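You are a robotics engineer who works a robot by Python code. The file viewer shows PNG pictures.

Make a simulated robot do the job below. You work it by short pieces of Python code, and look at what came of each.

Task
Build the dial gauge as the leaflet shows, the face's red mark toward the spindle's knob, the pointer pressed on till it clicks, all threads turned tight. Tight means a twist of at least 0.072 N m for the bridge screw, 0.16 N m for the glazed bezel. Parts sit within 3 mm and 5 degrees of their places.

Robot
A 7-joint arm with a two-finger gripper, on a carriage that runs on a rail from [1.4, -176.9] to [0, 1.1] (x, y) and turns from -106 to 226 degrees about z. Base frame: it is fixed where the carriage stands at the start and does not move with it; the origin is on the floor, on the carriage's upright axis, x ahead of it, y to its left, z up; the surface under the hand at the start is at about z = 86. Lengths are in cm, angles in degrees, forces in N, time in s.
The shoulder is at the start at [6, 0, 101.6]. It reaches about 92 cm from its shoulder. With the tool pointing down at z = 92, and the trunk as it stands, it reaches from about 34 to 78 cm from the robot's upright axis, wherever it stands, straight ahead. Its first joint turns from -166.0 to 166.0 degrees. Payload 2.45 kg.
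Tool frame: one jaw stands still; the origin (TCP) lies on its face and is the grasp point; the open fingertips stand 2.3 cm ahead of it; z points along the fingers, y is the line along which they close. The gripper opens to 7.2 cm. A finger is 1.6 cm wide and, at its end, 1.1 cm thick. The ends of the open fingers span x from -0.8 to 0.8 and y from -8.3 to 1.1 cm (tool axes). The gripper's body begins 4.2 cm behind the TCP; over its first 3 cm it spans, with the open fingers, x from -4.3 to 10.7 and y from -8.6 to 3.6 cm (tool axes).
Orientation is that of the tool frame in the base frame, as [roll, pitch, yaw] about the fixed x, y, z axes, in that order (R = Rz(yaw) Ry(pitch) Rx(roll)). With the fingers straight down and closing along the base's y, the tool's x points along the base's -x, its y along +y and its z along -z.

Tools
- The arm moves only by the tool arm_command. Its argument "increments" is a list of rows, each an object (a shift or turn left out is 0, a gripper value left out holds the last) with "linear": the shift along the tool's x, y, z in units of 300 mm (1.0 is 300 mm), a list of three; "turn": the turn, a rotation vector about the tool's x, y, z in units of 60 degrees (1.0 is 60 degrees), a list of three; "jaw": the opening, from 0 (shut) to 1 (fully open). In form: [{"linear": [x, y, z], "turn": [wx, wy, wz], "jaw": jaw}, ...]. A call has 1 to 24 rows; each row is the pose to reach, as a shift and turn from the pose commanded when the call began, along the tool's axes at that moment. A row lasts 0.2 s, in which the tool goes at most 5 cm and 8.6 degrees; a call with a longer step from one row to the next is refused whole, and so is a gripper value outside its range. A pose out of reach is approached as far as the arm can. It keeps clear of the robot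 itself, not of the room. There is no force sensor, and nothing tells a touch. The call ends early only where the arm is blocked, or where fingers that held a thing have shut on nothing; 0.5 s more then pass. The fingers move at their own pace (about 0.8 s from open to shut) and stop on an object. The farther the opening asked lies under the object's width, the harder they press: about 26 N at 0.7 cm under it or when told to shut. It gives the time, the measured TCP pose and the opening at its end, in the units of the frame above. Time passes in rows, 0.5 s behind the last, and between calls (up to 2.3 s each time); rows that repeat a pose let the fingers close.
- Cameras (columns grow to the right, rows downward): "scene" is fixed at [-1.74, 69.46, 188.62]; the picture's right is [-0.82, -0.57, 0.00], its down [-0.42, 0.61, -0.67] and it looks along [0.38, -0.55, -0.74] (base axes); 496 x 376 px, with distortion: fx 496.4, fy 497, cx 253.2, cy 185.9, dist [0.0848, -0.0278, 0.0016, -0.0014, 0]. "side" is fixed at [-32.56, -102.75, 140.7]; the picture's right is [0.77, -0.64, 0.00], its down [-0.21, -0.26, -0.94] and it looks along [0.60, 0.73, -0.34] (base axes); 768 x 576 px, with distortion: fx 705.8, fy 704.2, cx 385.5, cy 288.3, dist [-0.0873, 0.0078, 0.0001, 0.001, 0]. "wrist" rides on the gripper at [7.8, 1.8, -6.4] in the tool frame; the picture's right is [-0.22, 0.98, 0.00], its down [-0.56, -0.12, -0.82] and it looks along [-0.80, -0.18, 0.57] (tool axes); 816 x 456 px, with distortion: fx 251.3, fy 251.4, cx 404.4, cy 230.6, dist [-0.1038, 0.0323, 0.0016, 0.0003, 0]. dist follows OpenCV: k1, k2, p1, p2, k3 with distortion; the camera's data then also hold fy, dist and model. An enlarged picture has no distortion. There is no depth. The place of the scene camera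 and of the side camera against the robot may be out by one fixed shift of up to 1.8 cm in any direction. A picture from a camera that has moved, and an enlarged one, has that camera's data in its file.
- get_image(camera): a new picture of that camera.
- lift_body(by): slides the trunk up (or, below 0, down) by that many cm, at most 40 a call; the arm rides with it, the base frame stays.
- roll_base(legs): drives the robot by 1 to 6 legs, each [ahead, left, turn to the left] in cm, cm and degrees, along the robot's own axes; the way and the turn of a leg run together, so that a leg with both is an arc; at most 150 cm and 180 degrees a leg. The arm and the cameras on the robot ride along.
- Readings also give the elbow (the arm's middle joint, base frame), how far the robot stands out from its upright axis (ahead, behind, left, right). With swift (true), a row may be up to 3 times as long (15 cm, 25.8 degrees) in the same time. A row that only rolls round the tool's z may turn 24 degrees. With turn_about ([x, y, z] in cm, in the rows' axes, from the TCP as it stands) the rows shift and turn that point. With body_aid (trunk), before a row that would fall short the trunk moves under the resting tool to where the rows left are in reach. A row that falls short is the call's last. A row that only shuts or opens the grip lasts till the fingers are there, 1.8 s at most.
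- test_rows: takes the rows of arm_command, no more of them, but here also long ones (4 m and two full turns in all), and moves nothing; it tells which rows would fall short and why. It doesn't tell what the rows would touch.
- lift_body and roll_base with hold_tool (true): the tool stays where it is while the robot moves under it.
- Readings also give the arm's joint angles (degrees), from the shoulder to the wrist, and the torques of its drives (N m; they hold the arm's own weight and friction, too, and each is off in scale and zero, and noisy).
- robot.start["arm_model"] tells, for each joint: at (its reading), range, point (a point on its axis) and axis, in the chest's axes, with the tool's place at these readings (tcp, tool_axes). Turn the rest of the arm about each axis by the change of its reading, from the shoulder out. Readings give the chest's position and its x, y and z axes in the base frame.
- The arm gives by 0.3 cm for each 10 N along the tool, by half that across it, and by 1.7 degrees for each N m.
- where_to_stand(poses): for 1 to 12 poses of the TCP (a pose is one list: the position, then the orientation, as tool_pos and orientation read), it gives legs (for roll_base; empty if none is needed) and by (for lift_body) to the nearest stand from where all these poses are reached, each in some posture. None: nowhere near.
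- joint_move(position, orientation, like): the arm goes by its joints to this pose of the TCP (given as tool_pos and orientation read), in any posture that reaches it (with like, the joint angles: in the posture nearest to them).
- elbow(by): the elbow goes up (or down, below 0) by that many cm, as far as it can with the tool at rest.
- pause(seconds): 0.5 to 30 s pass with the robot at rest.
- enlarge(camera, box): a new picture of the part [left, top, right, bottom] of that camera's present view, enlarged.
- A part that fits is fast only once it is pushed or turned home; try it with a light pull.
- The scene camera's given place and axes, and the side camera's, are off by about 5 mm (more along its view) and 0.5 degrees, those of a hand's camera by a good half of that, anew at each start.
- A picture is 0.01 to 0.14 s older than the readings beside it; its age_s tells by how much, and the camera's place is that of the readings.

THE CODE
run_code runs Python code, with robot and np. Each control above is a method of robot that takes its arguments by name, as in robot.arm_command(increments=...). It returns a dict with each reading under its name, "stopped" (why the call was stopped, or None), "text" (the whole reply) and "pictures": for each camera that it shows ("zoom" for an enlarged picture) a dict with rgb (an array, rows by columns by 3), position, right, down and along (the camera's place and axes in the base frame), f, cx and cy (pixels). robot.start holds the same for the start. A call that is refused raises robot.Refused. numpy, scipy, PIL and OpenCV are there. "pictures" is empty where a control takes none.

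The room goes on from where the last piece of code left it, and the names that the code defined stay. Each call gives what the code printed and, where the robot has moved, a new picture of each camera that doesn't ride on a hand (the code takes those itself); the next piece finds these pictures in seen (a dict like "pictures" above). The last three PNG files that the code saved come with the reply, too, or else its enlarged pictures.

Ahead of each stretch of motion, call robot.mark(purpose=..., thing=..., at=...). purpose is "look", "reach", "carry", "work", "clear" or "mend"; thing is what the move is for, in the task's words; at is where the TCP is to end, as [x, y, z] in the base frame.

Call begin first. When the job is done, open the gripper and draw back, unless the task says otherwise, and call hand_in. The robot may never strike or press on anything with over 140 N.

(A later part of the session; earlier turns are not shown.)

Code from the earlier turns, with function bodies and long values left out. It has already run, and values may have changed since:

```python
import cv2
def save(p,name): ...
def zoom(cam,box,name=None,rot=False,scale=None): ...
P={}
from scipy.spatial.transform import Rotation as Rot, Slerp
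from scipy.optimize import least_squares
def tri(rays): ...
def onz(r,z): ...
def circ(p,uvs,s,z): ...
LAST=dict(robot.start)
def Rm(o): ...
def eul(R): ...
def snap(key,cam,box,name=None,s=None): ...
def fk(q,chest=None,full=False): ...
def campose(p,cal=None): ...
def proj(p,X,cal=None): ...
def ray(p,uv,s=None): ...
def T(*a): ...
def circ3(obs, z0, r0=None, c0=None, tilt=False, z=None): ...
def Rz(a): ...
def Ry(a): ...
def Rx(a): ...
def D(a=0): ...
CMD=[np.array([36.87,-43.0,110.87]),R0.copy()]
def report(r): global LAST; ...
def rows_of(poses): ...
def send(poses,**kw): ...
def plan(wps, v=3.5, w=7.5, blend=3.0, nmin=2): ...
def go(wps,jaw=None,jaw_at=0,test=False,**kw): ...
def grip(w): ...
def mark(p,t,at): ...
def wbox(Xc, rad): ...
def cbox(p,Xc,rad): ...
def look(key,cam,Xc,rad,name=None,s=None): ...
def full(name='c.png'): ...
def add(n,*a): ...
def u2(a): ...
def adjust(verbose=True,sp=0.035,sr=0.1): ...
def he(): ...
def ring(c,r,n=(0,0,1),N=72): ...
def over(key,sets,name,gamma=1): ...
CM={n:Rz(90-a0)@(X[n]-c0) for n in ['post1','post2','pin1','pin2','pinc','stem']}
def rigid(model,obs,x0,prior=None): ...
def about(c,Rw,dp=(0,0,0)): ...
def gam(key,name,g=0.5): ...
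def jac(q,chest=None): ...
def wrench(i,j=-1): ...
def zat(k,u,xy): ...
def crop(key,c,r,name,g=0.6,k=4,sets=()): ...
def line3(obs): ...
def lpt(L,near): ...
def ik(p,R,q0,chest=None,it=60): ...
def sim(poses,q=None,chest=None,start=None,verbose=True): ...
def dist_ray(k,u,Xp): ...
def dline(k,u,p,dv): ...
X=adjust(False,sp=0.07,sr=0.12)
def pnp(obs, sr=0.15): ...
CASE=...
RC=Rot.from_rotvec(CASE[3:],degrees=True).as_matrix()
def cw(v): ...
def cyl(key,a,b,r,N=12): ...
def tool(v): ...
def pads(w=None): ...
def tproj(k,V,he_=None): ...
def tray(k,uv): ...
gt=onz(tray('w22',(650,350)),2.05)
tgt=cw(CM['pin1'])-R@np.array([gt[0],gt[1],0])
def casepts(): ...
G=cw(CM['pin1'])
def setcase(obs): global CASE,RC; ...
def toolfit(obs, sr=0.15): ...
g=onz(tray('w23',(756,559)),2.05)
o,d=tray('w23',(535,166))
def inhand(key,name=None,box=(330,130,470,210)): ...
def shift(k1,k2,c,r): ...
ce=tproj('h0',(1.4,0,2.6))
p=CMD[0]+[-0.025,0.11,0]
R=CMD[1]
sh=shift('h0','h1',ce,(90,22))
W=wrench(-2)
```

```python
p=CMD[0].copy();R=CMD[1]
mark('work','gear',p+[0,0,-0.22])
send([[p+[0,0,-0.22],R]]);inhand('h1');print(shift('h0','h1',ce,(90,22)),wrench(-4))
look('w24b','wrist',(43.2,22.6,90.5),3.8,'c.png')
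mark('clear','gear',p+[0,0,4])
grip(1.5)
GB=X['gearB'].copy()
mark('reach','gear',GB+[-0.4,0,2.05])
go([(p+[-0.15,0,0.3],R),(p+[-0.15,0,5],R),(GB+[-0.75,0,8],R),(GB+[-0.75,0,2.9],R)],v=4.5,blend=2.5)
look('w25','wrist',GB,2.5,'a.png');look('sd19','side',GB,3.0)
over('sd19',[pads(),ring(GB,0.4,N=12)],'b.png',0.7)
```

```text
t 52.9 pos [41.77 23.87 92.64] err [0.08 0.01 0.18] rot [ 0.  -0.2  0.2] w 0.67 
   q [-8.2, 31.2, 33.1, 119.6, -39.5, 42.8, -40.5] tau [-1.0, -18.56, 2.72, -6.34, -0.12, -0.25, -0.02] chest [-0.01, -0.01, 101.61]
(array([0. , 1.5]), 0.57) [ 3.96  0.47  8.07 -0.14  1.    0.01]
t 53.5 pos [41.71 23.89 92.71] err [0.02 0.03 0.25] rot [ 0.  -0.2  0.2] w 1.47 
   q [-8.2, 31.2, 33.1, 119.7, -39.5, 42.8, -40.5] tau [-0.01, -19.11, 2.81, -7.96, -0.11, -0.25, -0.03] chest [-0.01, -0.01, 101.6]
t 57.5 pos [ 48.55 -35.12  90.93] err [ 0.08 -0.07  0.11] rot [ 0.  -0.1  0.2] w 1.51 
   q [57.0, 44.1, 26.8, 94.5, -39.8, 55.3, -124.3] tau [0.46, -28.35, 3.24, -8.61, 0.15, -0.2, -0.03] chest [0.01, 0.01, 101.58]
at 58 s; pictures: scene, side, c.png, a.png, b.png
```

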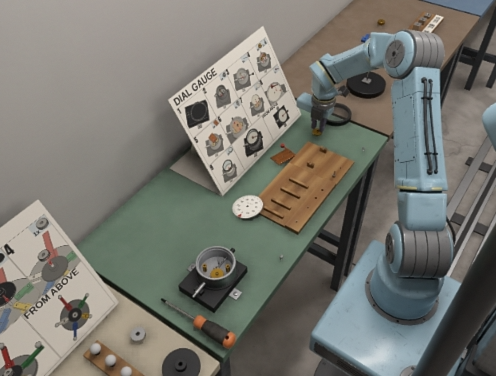

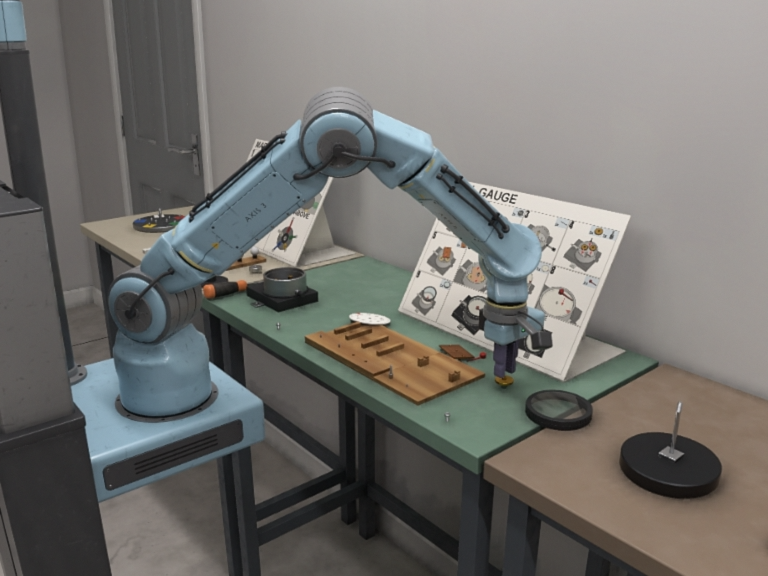

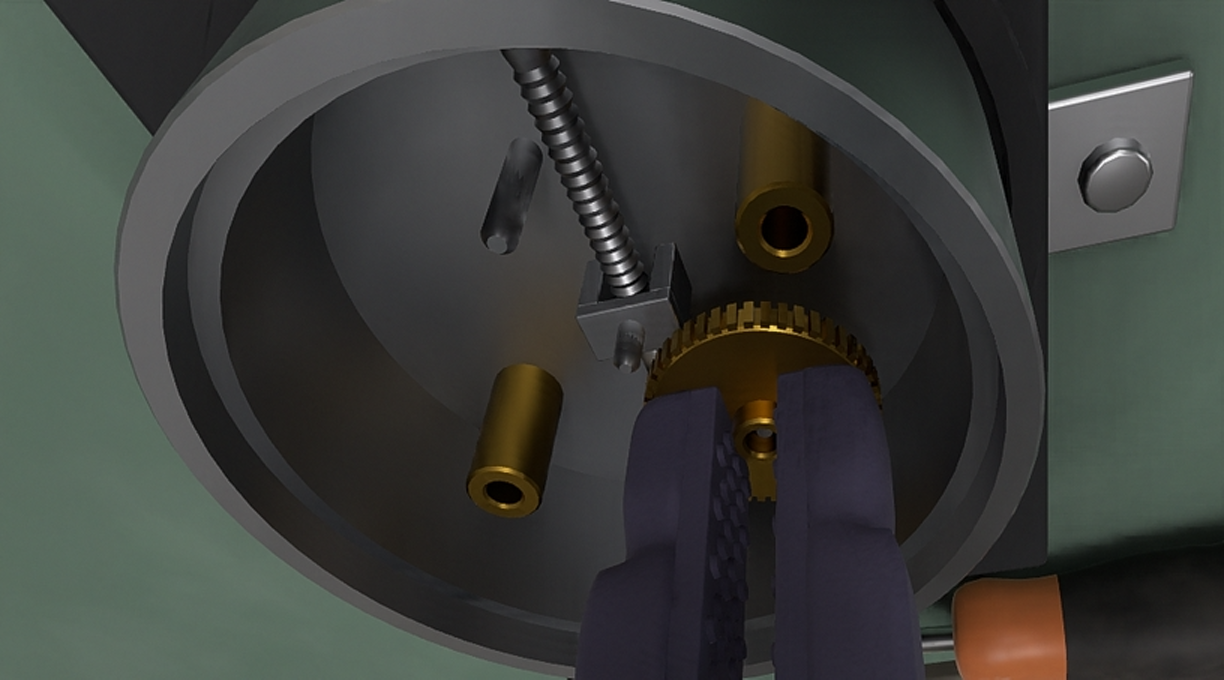

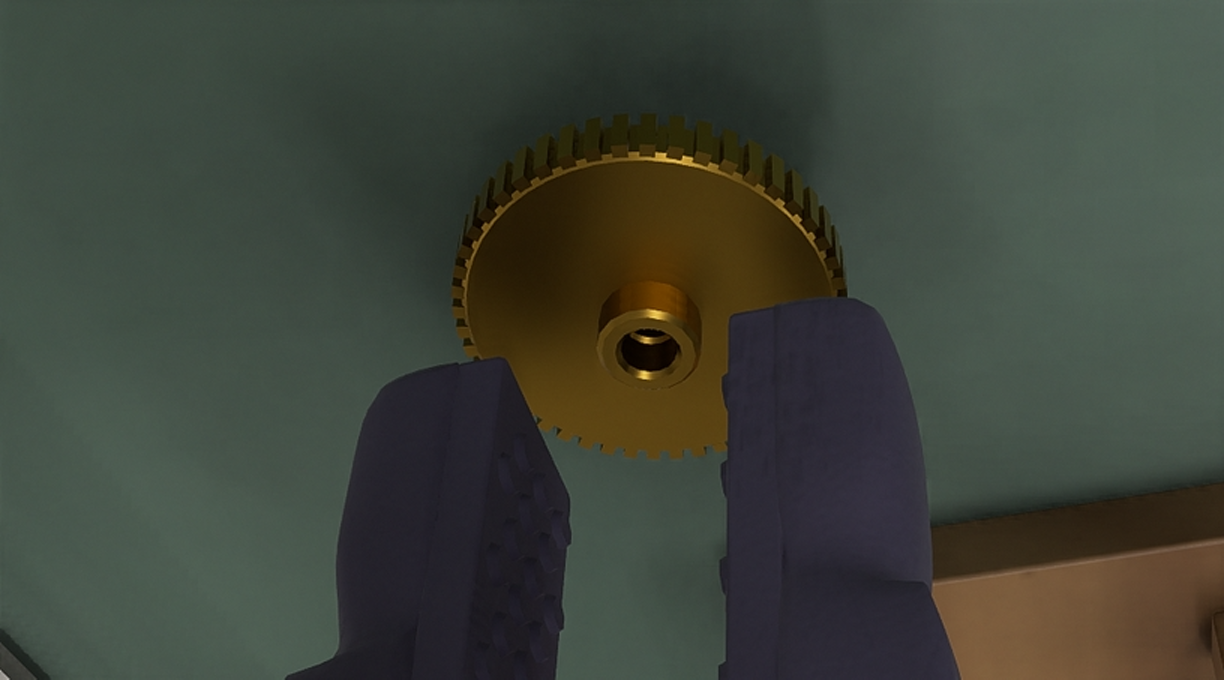

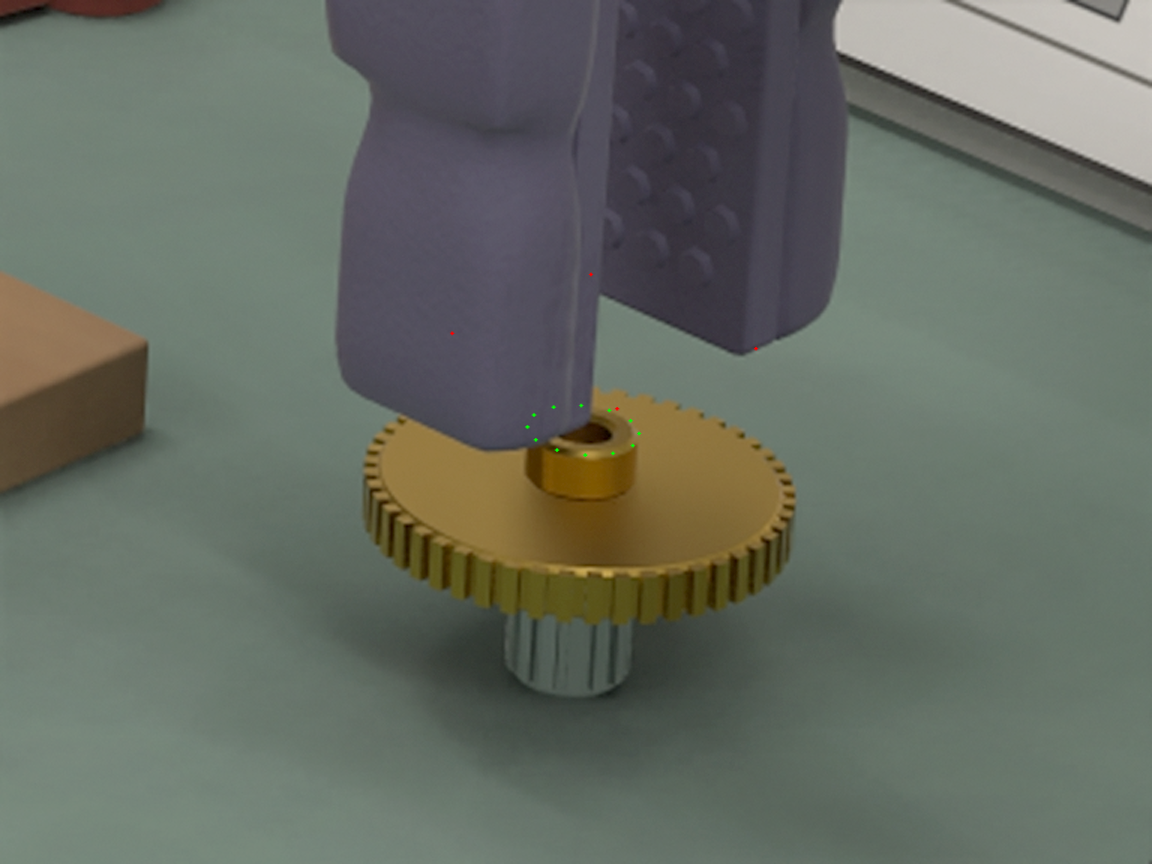

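```python
def toolfit(obs,fo=(),sr=0.15):
    p0=(np.array(LAST['tool_pos'])+2*CMD[0])/3;Rr=Rm(LAST['orientation']);Rr=Rot.from_rotvec(Rot.from_matrix(Rr@CMD[1].T).as_rotvec()*0.3).as_matrix()@CMD[1]
    def un(x): return p0+x[:3],Rot.from_rotvec(x[3:],degrees=True).as_matrix()@Rr
    def f(x):
        p,R=un(x);return np.r_[np.ravel([tproj(k,R.T@(np.array(W)-p))-u for W,k,u in obs])/1.5,np.ravel([proj(k,p+R@np.array(V))-u for V,k,u in fo])/1.5,x[:3]/0.12,x[3:]/sr]
    s=least_squares(f,np.zeros(6));p,R=un(s.x);print('tool',p,'vs cmd',p-CMD[0],Rot.from_matrix(R@CMD[1].T).as_rotvec(degrees=True),'res',(1.5*s.fun[:-6]).round(1));return p,R
p,R=toolfit([(GB,'w25',(649,352))],[((.745,.07,2.3),'sd19',(591,421)),((.745,-1.58,2.3),'sd19',(741,357))])
h=R.T@(GB-p);print('hub',h)
look('sc19','scene',(43.4,22.6,90.5),4.5,'a.png')
q=CMD[0]+R@(h-np.array([0,-0.42,2.03]));R=CMD[1]
go([(q+[-0.1,0,0.27],R),(q,R)],v=0.5,blend=0.2)
grip(0)
inhand('h2','b.png')
```

```text
tool [ 48.491 -35.028  90.82 ] vs cmd [0.017 0.025 0.004] [0.034 0.001 0.087] res [ 0.6  1.3 -1.4  0.1  0.5 -1.1]
hub [ 0.028 -0.733  2.904]
t 58.8 pos [ 48.75 -35.09  90.03] err [-0.04 -0.01  0.09] rot [ 0.  -0.2  0.2] w 1.51 
   q [56.4, 45.2, 26.4, 94.1, -40.0, 54.4, -123.6] tau [-0.78, -28.7, 3.51, -9.18, 0.07, -0.1, 0.0] chest [0.01, 0.0, 101.58]
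t 59.5 pos [ 48.77 -35.09  90.02] err [-0.02 -0.01  0.08] rot [ 0.  -0.2  0.2] w 0.71 
   q [56.4, 45.2, 26.4, 94.1, -40.0, 54.4, -123.6] tau [-0.05, -28.78, 3.31, -8.67, 0.21, -0.09, -0.14] chest [0.01, 0.0, 101.57]
at 60 s; pictures: scene, side, a.png, b.png
```

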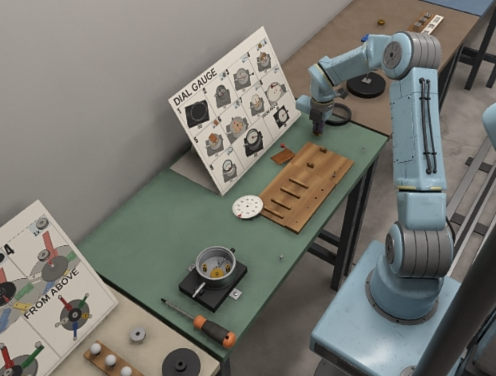

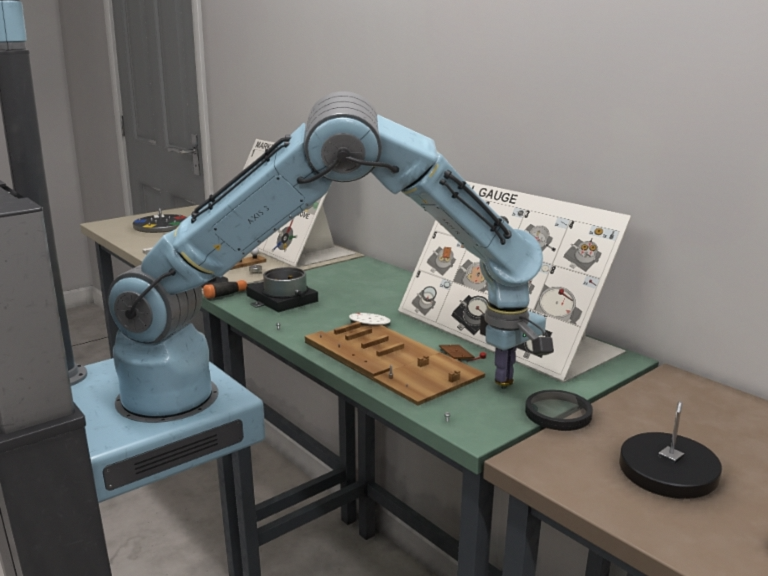

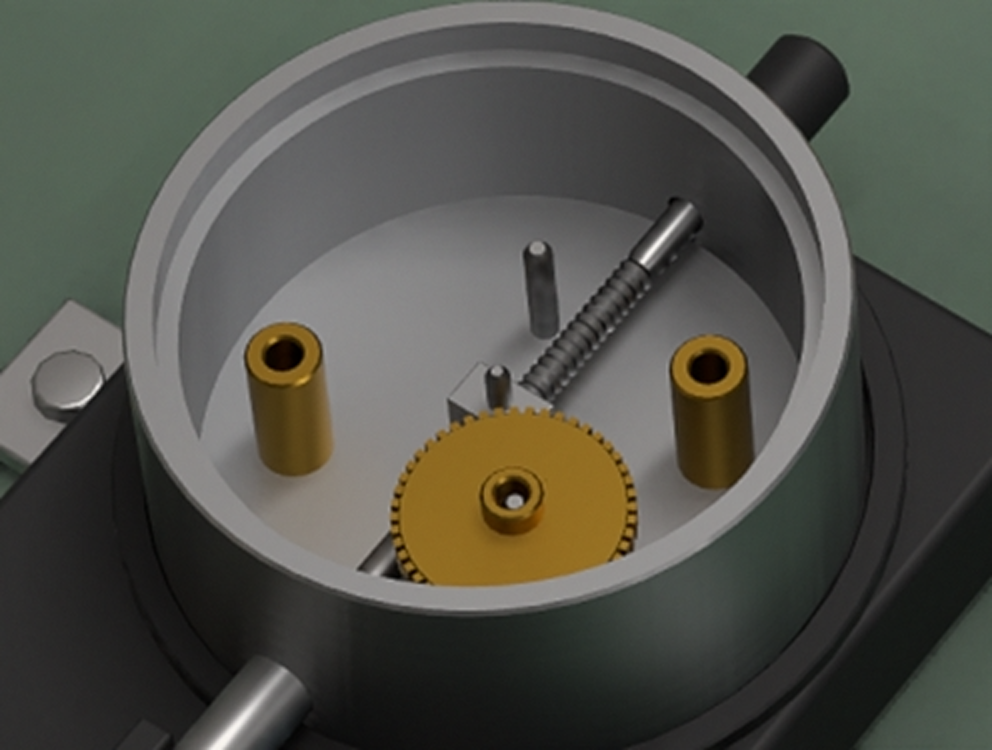

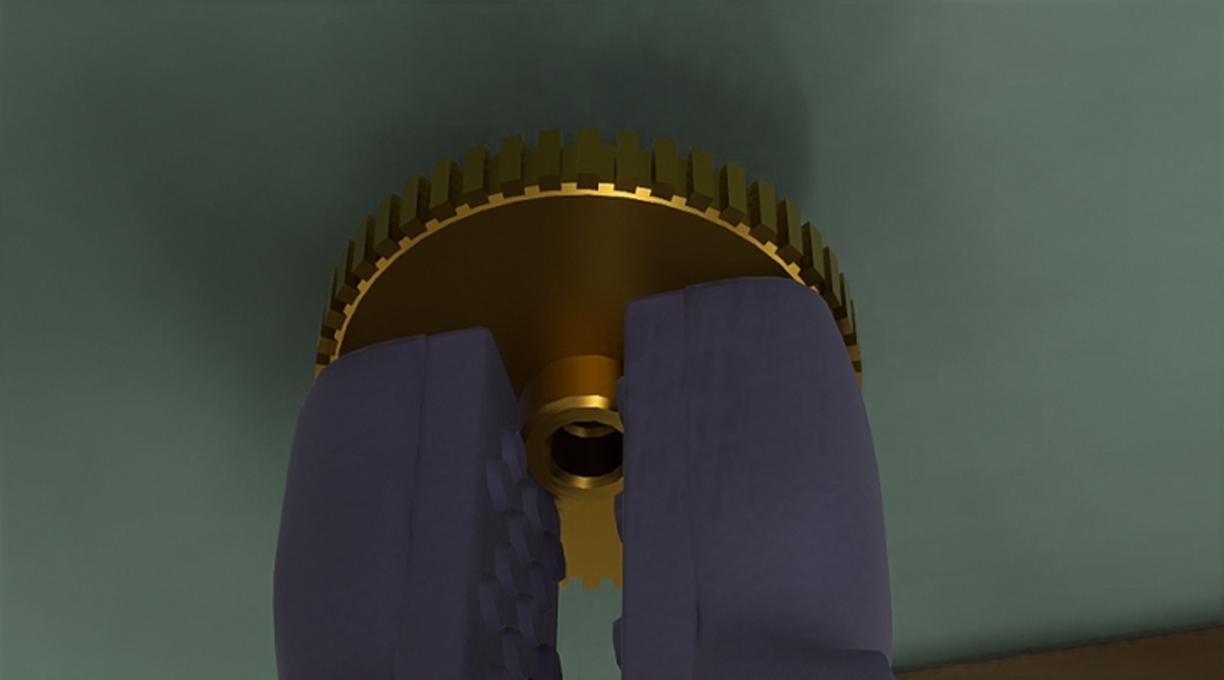

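```python
setcase([('post1','sc19',(284,354)),('post2','sc19',(709,366)),('pin2','sc19',(537,247)),('pinc','sc19',(497,370)),('pin1','sc19',(514,501))])
gt=onz(tray('h2',(588,451)),2.03);print(gt)
R=D(90);p=CMD[0].copy()
tgt=cw(CM['pin2'])-R@np.array([gt[0],gt[1],0]);tgt[2]=0
mark('carry','gear',tgt+[0,0,92.7])
go([(p+[0,0,7.2],R),(tgt+[0,0,97.5],R),(tgt+[0,0,94.75],R)],v=4.2,blend=2)
look('w26','wrist',(43.4,22,90.5),3.8);look('sd20','side',(43.5,22,92),4);look('sc20','scene',(43.4,22.5,91),4)
G=cw(CM['pin2']);G[2]=CMD[0][2]-2.40
for k,n in zip(['w26','sd20','sc20'],'abc'): over(k,[casepts(),ring(G,1.55,N=24)],n+'.png',0.7)
```

```text
CASE [43.471 22.526 88.44  -0.001  0.001  0.717] [-1.5 -1.3 -0.7  1.  -0.4  0.3  0.6  0.9  1.9 -0.9]
[-0.02  -0.329  2.03 ]
t 63.6 pos [44.09 20.86 94.79] err [0.19 0.15 0.04] rot [ 0.  -0.2  0.2] w 0.71 
   q [-2.4, 29.0, 34.0, 118.1, -37.3, 46.4, -49.6] tau [-0.05, -21.36, 3.22, -8.34, 0.04, -0.08, -0.06] chest [-0.01, 0.05, 101.55]
at 64 s; pictures: scene, side, a.png, b.png, c.png
```

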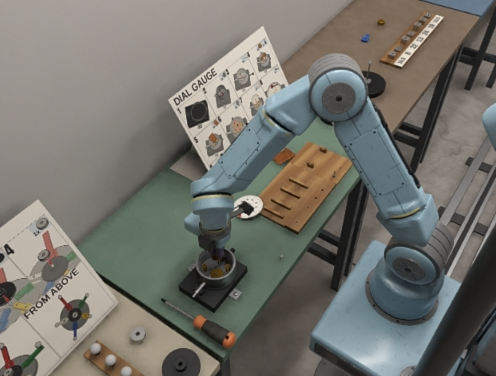

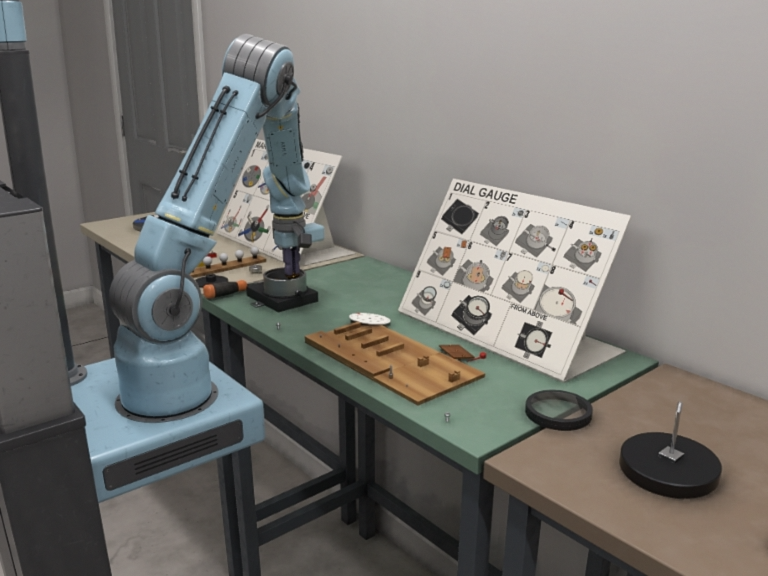

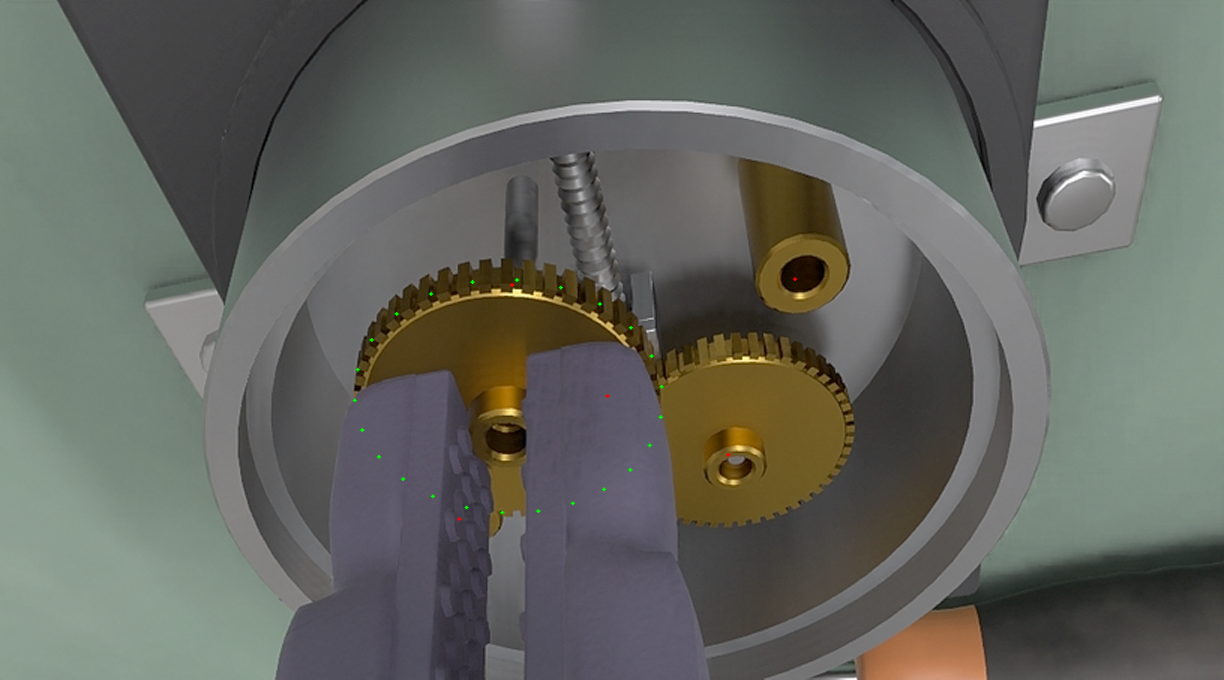

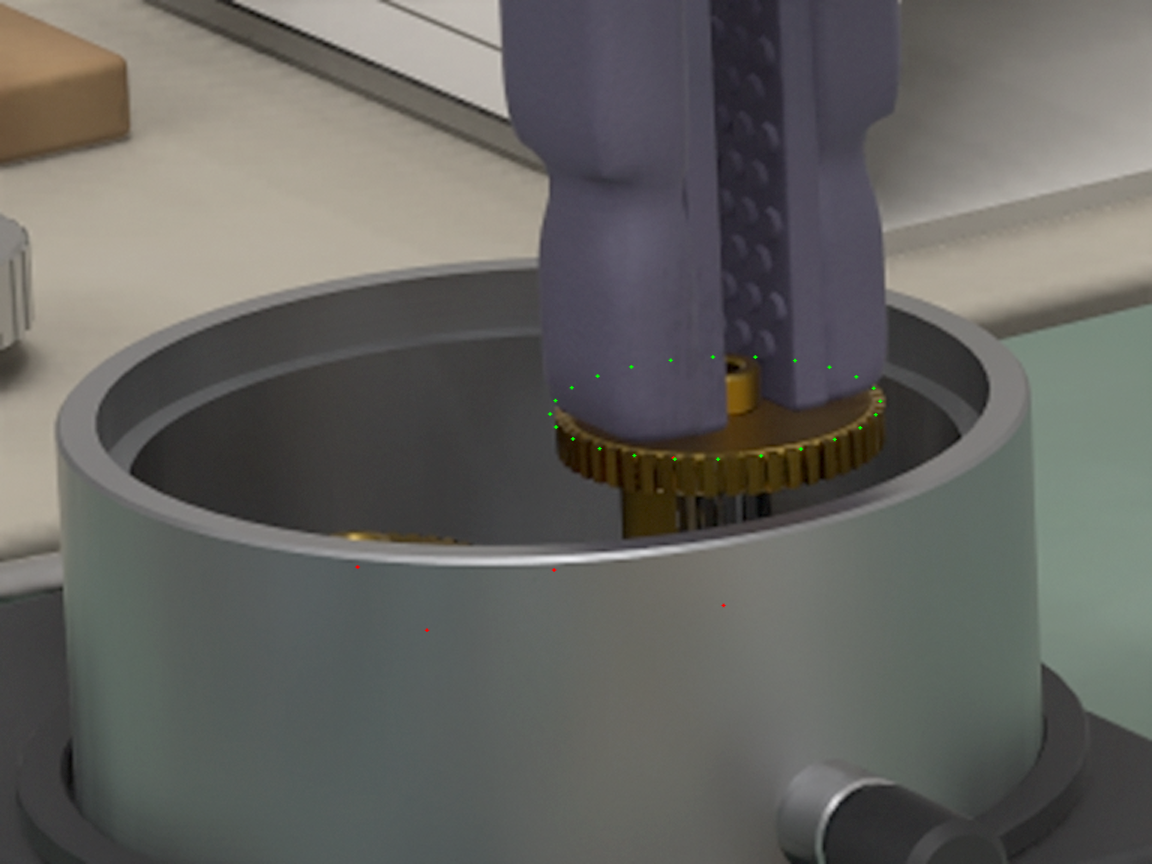

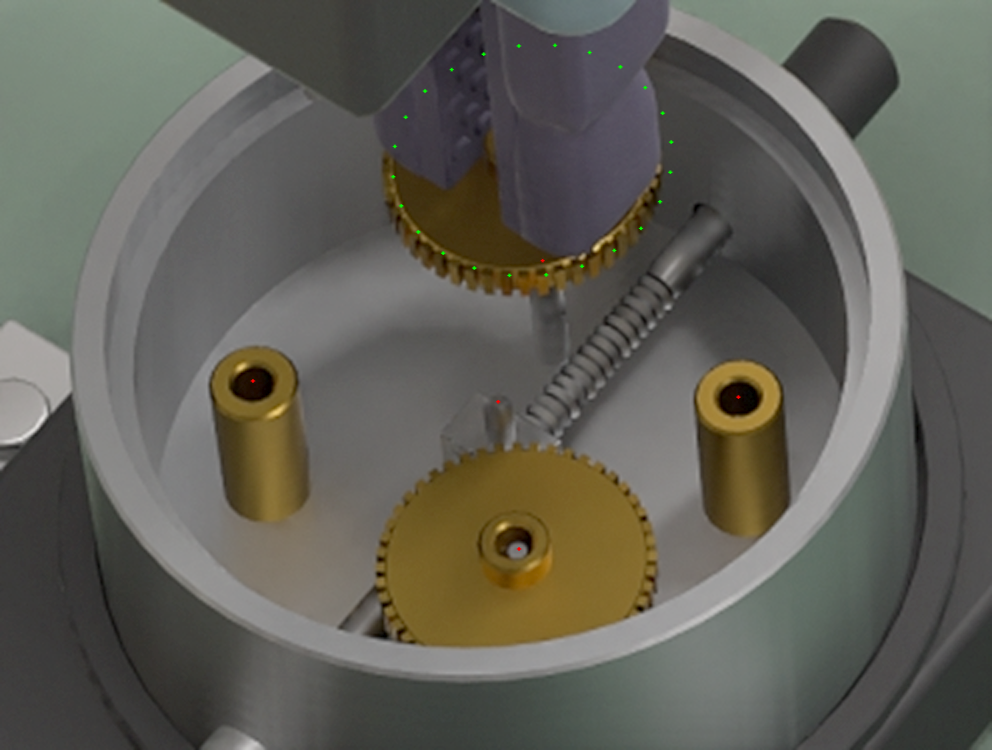

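```python
p,R=toolfit([(cw(CM['post2']),'w26',(802,274)),(cw(CM['pin1']),'w26',(736,459))],[((.745,.07,2.3),'sd20',(726,427)),((.745,-.78,2.3),'sd20',(797,408))])
g=onz(tray('w26',(506,438)),2.03);print(g,p+R@(g+[0,0,1.85]),cw(CM['pin2']))
o,d=tray('w26',(522,191));print('pin2 foot',onz((p+R@o,R@d),88.9))
print('gear',circ3([('sd20',[(553,416),(885,400),(718,459)]),('sc20',[(382,165),(520,276),(663,178),(600,254)])],92.4,r0=1.55))
```

```text
tool [43.99  20.846 94.677] vs cmd [ 0.091  0.14  -0.073] [-0.163 -0.125  0.029] res [ 0.5  1.9 -1.9 -4.  -2.1 -0.   3.2  1. ]
[ 0.006 -0.323  2.03 ] [44.322 20.829 90.798] [44.229 20.726 90.37 ]
pin2 foot [44.135 20.581 88.9  ]
gear (array([44.307, 20.773, 92.323,  1.55 , -0.   , -0.   ]), 0.0125)
at 64 s; pictures: none, as the robot has not moved
```

```python
inhand('h0')
p=CMD[0]+[-0.1,-0.08,0];R=CMD[1]
go([(p+[0,0,-0.15],R),(p+[0,0,-0.9],R)],v=0.35,blend=0.1)
inhand('h1');sh=shift('h0','h1',ce,(90,22));W=wrench(-2);print(sh,W)
if np.abs(sh[0]).max()<5 and W[2]<7:
    go([(p+[0,0,-2.18],R)],v=0.45)
    inhand('h1');print(shift('h0','h1',ce,(90,22)),wrench(-3))
look('w27','wrist',(43.4,22,90.5),3.8,'a.png');look('sc21','scene',(43.4,22.5,91),4,'c.png')
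```

```text
t 64.7 pos [43.97 20.72 93.91] err [0.17 0.09 0.06] rot [ 0.2 -0.1  0.2] w 0.71 
   q [-2.7, 29.8, 33.5, 118.8, -37.6, 44.7, -48.5] tau [0.58, -21.36, 1.99, -8.04, -0.48, -0.02, -0.05] chest [-0.01, 0.07, 101.55]
(array([0., 0.]), 0.94) [-0.35  2.    1.44  0.34  0.48  0.01]
t 66.0 pos [43.8  20.68 92.63] err [0.   0.05 0.06] rot [-0.1 -0.1  0.1] w 0.71 
   q [-3.8, 31.0, 32.2, 119.4, -38.5, 42.7, -46.5] tau [-0.33, -21.64, 2.75, -6.96, -0.18, -0.04, -0.07] chest [-0.0, 0.05, 101.55]
(array([12.,  6.]), 0.25) [ 3.99  2.51  1.14 -0.13  0.96 -0.01]
at 66 s; pictures: scene, side, a.png, c.png
```

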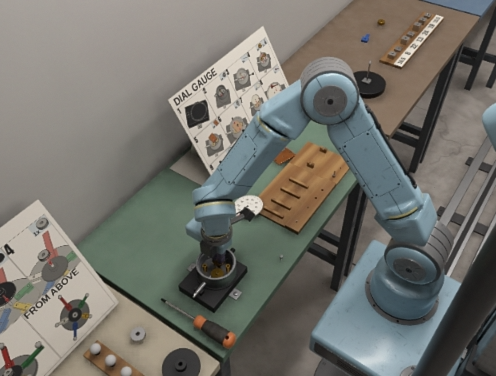

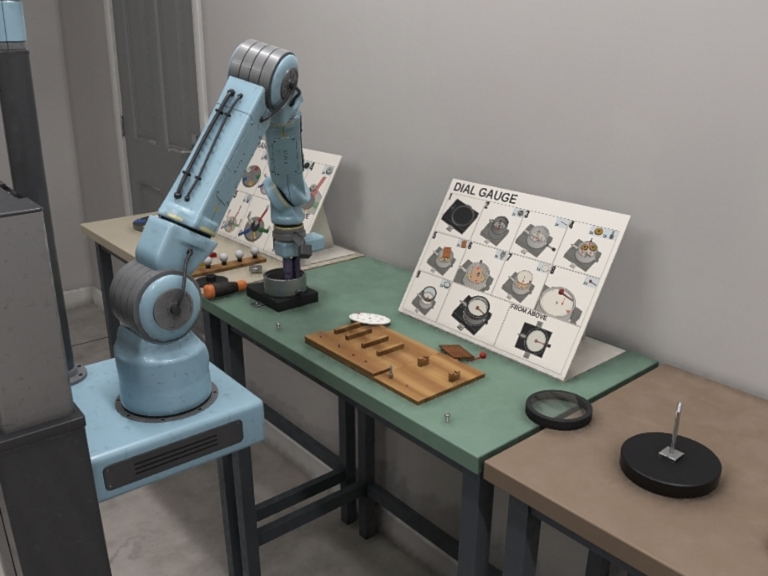

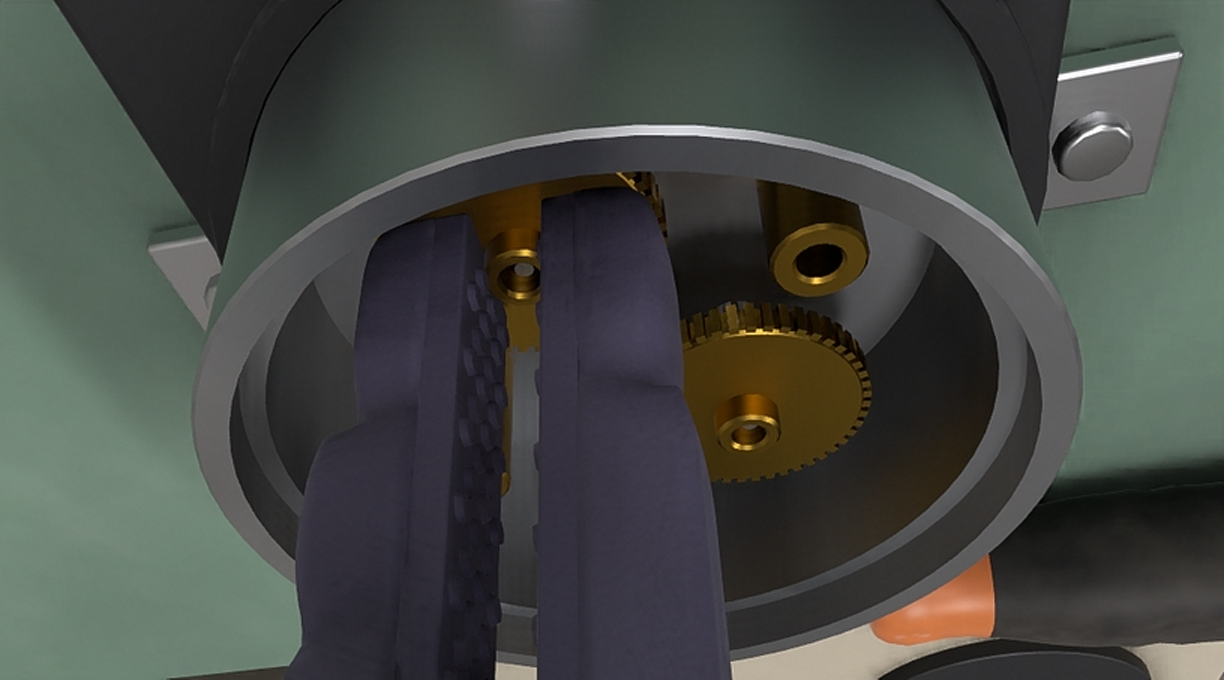

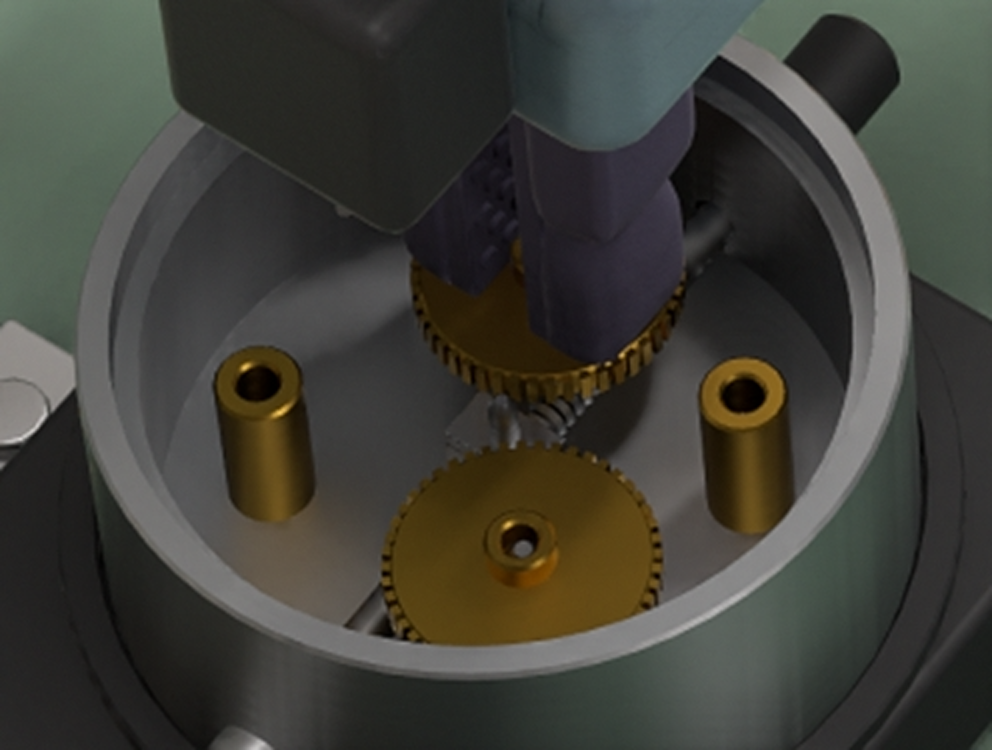

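```python
p=CMD[0].copy();R=CMD[1]
mark('clear','gear',p+[0,0,4])
grip(1.3)
PN=X['pin'].copy()
mark('reach','pinion',PN+[-0.2,0,1.05])
go([(p+[-0.12,0,0.4],R),(p+[-0.15,0,4.5],R),(PN+[-0.55,0,7],R),(PN+[-0.55,0,2.7],R)],v=4.5,blend=2.5)
look('w28','wrist',PN+[0,0,-0.8],2.5,'a.png');look('sd21','side',PN,3.0,'b.png');look('sc22','scene',(43.4,22.6,90.5),4.5,'c.png')
```

```text
t 66.5 pos [43.77 20.68 92.62] err [-0.03  0.05  0.05] rot [-0.1 -0.1  0.1] w 1.31 
   q [-3.8, 31.0, 32.2, 119.4, -38.5, 42.7, -46.4] tau [0.29, -20.57, 2.68, -7.4, -0.02, -0.16, -0.18] chest [-0.01, 0.04, 101.55]
t 69.7 pos [ 35.91 -21.76  91.85] err [ 0.24 -0.02 -0.01] rot [-0.1 -0.1  0.2] w 1.31 
   q [58.8, 25.2, 27.4, 131.3, -32.7, 32.6, -110.4] tau [-0.03, -19.5, 1.99, -5.53, 0.08, -0.18, 0.02] chest [-0.0, 0.05, 101.57]
at 70 s; pictures: scene, side, a.png, b.png, c.png
```

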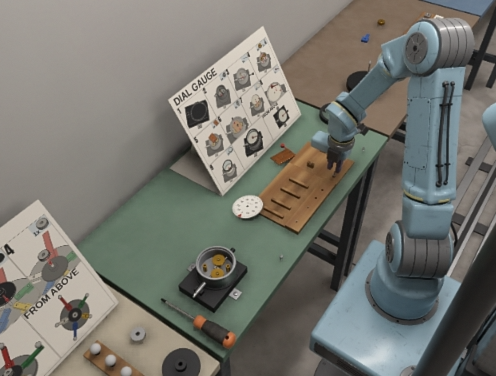

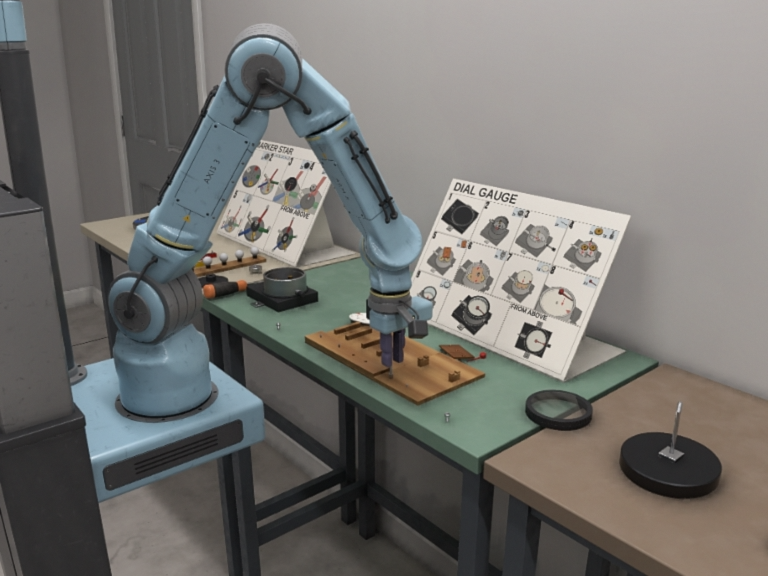

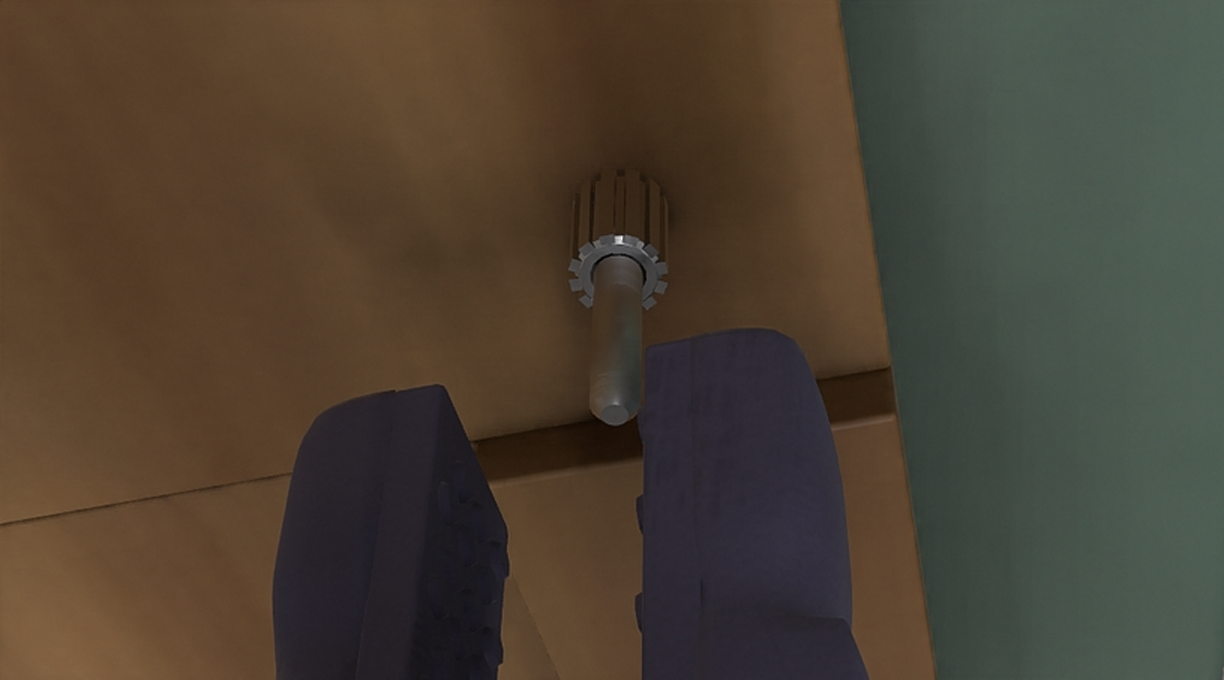

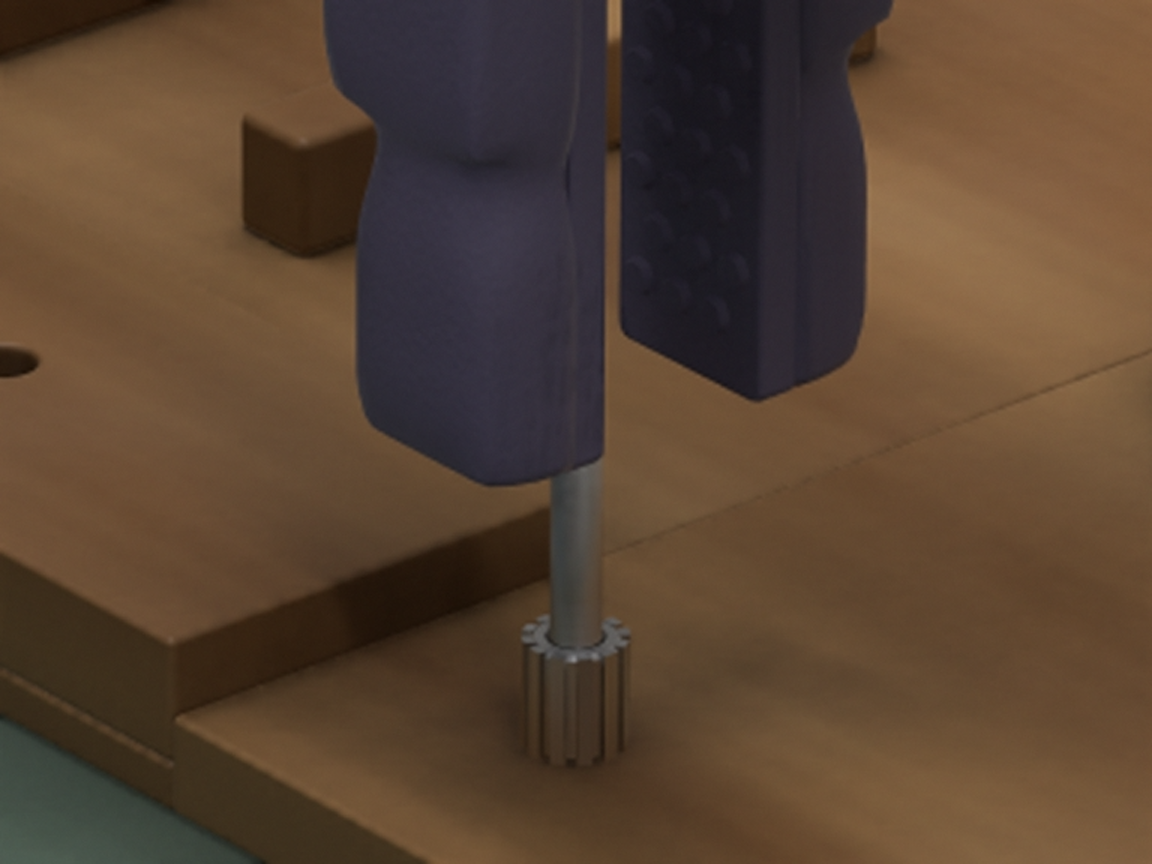

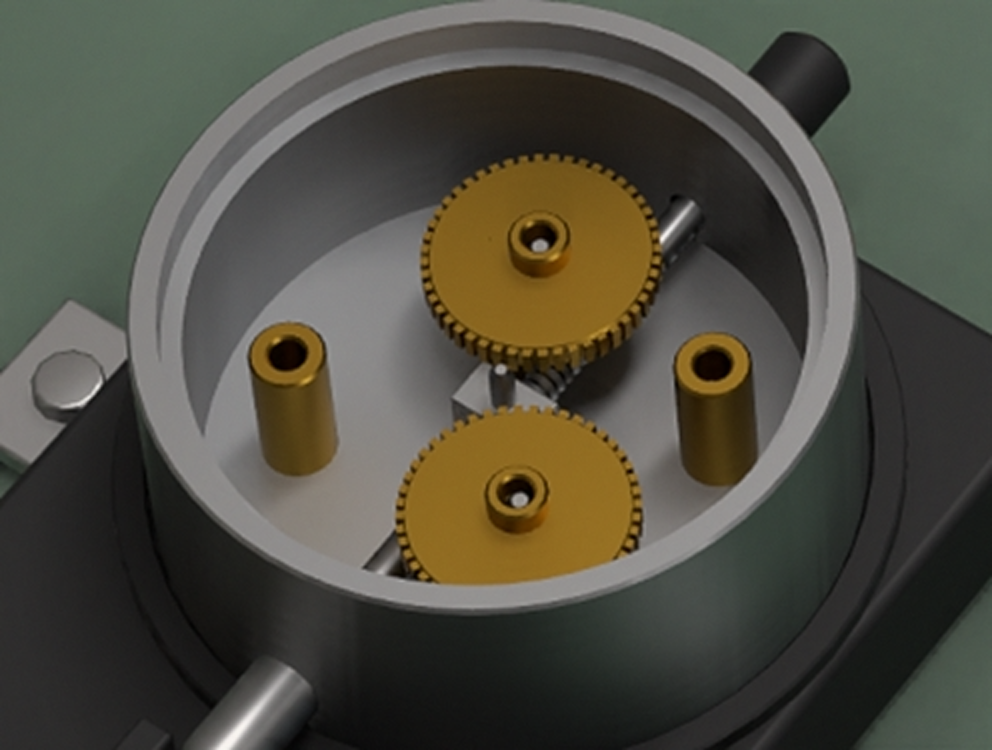

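```python
setcase([('post1','sc22',(288,354)),('post2','sc22',(713,364)),('pin2','sc22',(540,245)),('pinc','sc22',(500,369)),('pin1','sc22',(519,499))])
p,R=toolfit([(PN,'w28',(614,413))],[((.745,.07,2.3),'sd21',(603,459)),((.745,-1.38,2.3),'sd21',(756,403)),((-.745,-1.38,2.3),'sd21',(620,331))])
h=R.T@(PN-p);print('tip',h,'body top',zat('sd21',(576,637),PN),'bottom',zat('sd21',(575,745),PN),onz(tray('w28',(618,277)),h[2]+1.6))
q=CMD[0]+R@(h-np.array([0,-0.21,1.05]));R=CMD[1]
go([(q+[-0.15,0,0.5],R),(q,R)],v=0.6,blend=0.2)
grip(0)
inhand('h2','a.png')
```

```text
CASE [43.444 22.483 88.44  -0.001  0.001  1.056] [-1.8 -1.5 -0.8  0.5 -0.5  0.8  1.4  0.6  1.6 -0.4]
tool [ 35.878 -21.722  91.666] vs cmd [ 0.206  0.02  -0.192] [ 0.049 -0.073  0.111] res [-0.2  0.4 -0.7 -1.5 -0.9 -1.1  1.6  2.1]
tip [ 0.023 -0.341  2.508] body top [ 36.206 -21.728  87.529] bottom [ 36.205 -21.727  86.657] [-0.009 -0.342  4.108]
t 71.0 pos [ 35.74 -21.85  90.36] err [-0.06 -0.09 -0.04] rot [ 0.  -0.2  0.1] w 1.31 
   q [57.2, 26.9, 25.5, 131.8, -34.0, 29.9, -107.9] tau [0.22, -19.49, 2.41, -6.53, 0.02, -0.17, -0.08] chest [-0.0, 0.04, 101.57]
t 71.5 pos [ 35.77 -21.85  90.35] err [-0.03 -0.09 -0.05] rot [ 0.  -0.2  0.1] w 0.39 
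   q [57.2, 26.9, 25.5, 131.8, -34.0, 29.9, -107.9] tau [0.33, -19.17, 2.42, -6.35, 0.17, -0.01, -0.09] chest [0.01, 0.05, 101.57]
at 72 s; pictures: scene, side, a.png
```

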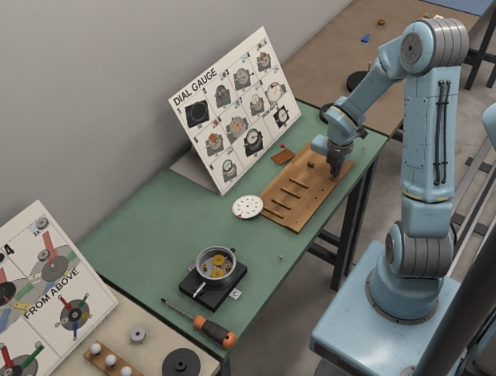

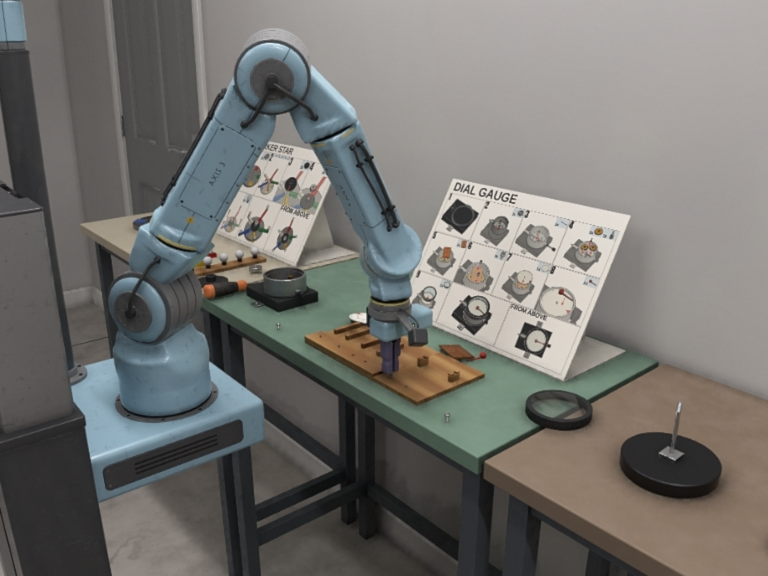

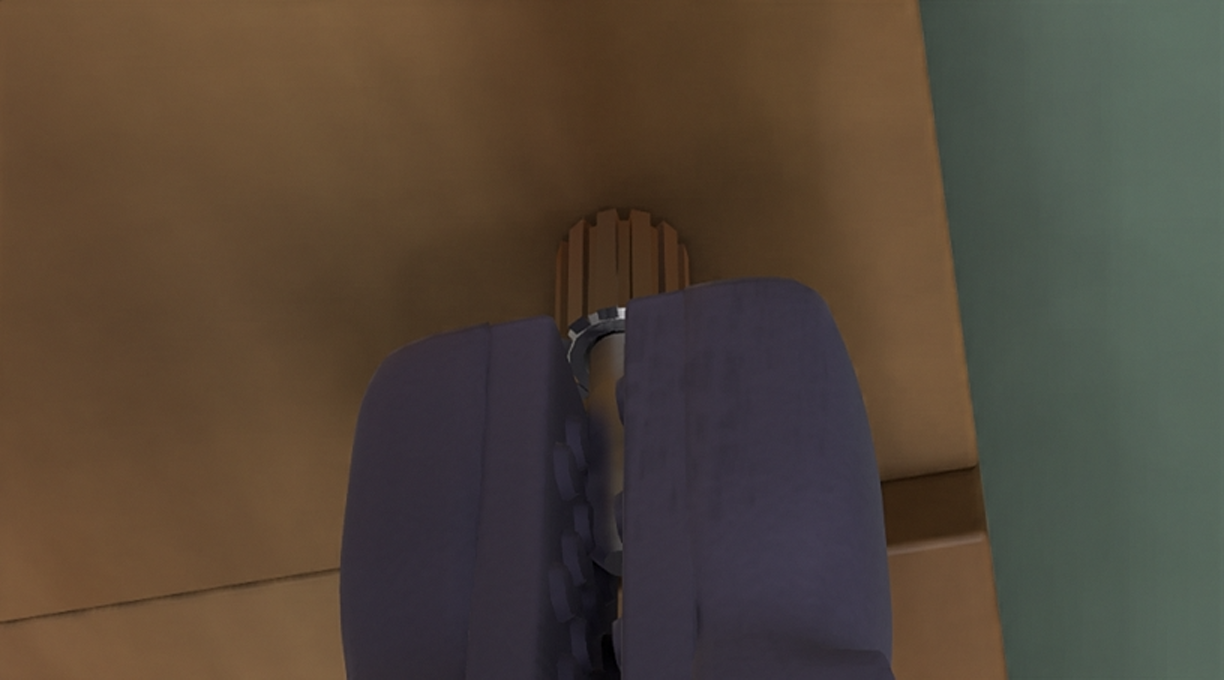

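```python
R=D(90);p=CMD[0].copy()
tgt=cw(CM['pinc'])-R@np.array([-0.03,-0.19,0]);tgt[2]=0
mark('carry','pinion',tgt+[0,0,93.55])
go([(p+[0,0,7.0],R),(tgt+[0,0,97.3],R),(tgt+[0,0,94.55],R)],v=4.2,blend=2)
look('w29','wrist',(43.4,22.5,90.5),3.3,'a.png');look('sd22','side',(43.5,22,92),3,'b.png');look('sc23','scene',(43.4,22.5,91),3,'c.png')
```

```text
t 74.9 pos [43.28 22.32 94.56] err [ 0.03 -0.12  0.01] rot [ 0.  -0.   0.2] w 0.36 
   q [-3.3, 30.0, 36.0, 117.7, -39.3, 47.0, -45.8] tau [-0.48, -22.27, 3.23, -8.02, 0.02, -0.14, -0.06] chest [0.01, 0.05, 101.55]
at 75 s; pictures: scene, side, a.png, b.png, c.png
```

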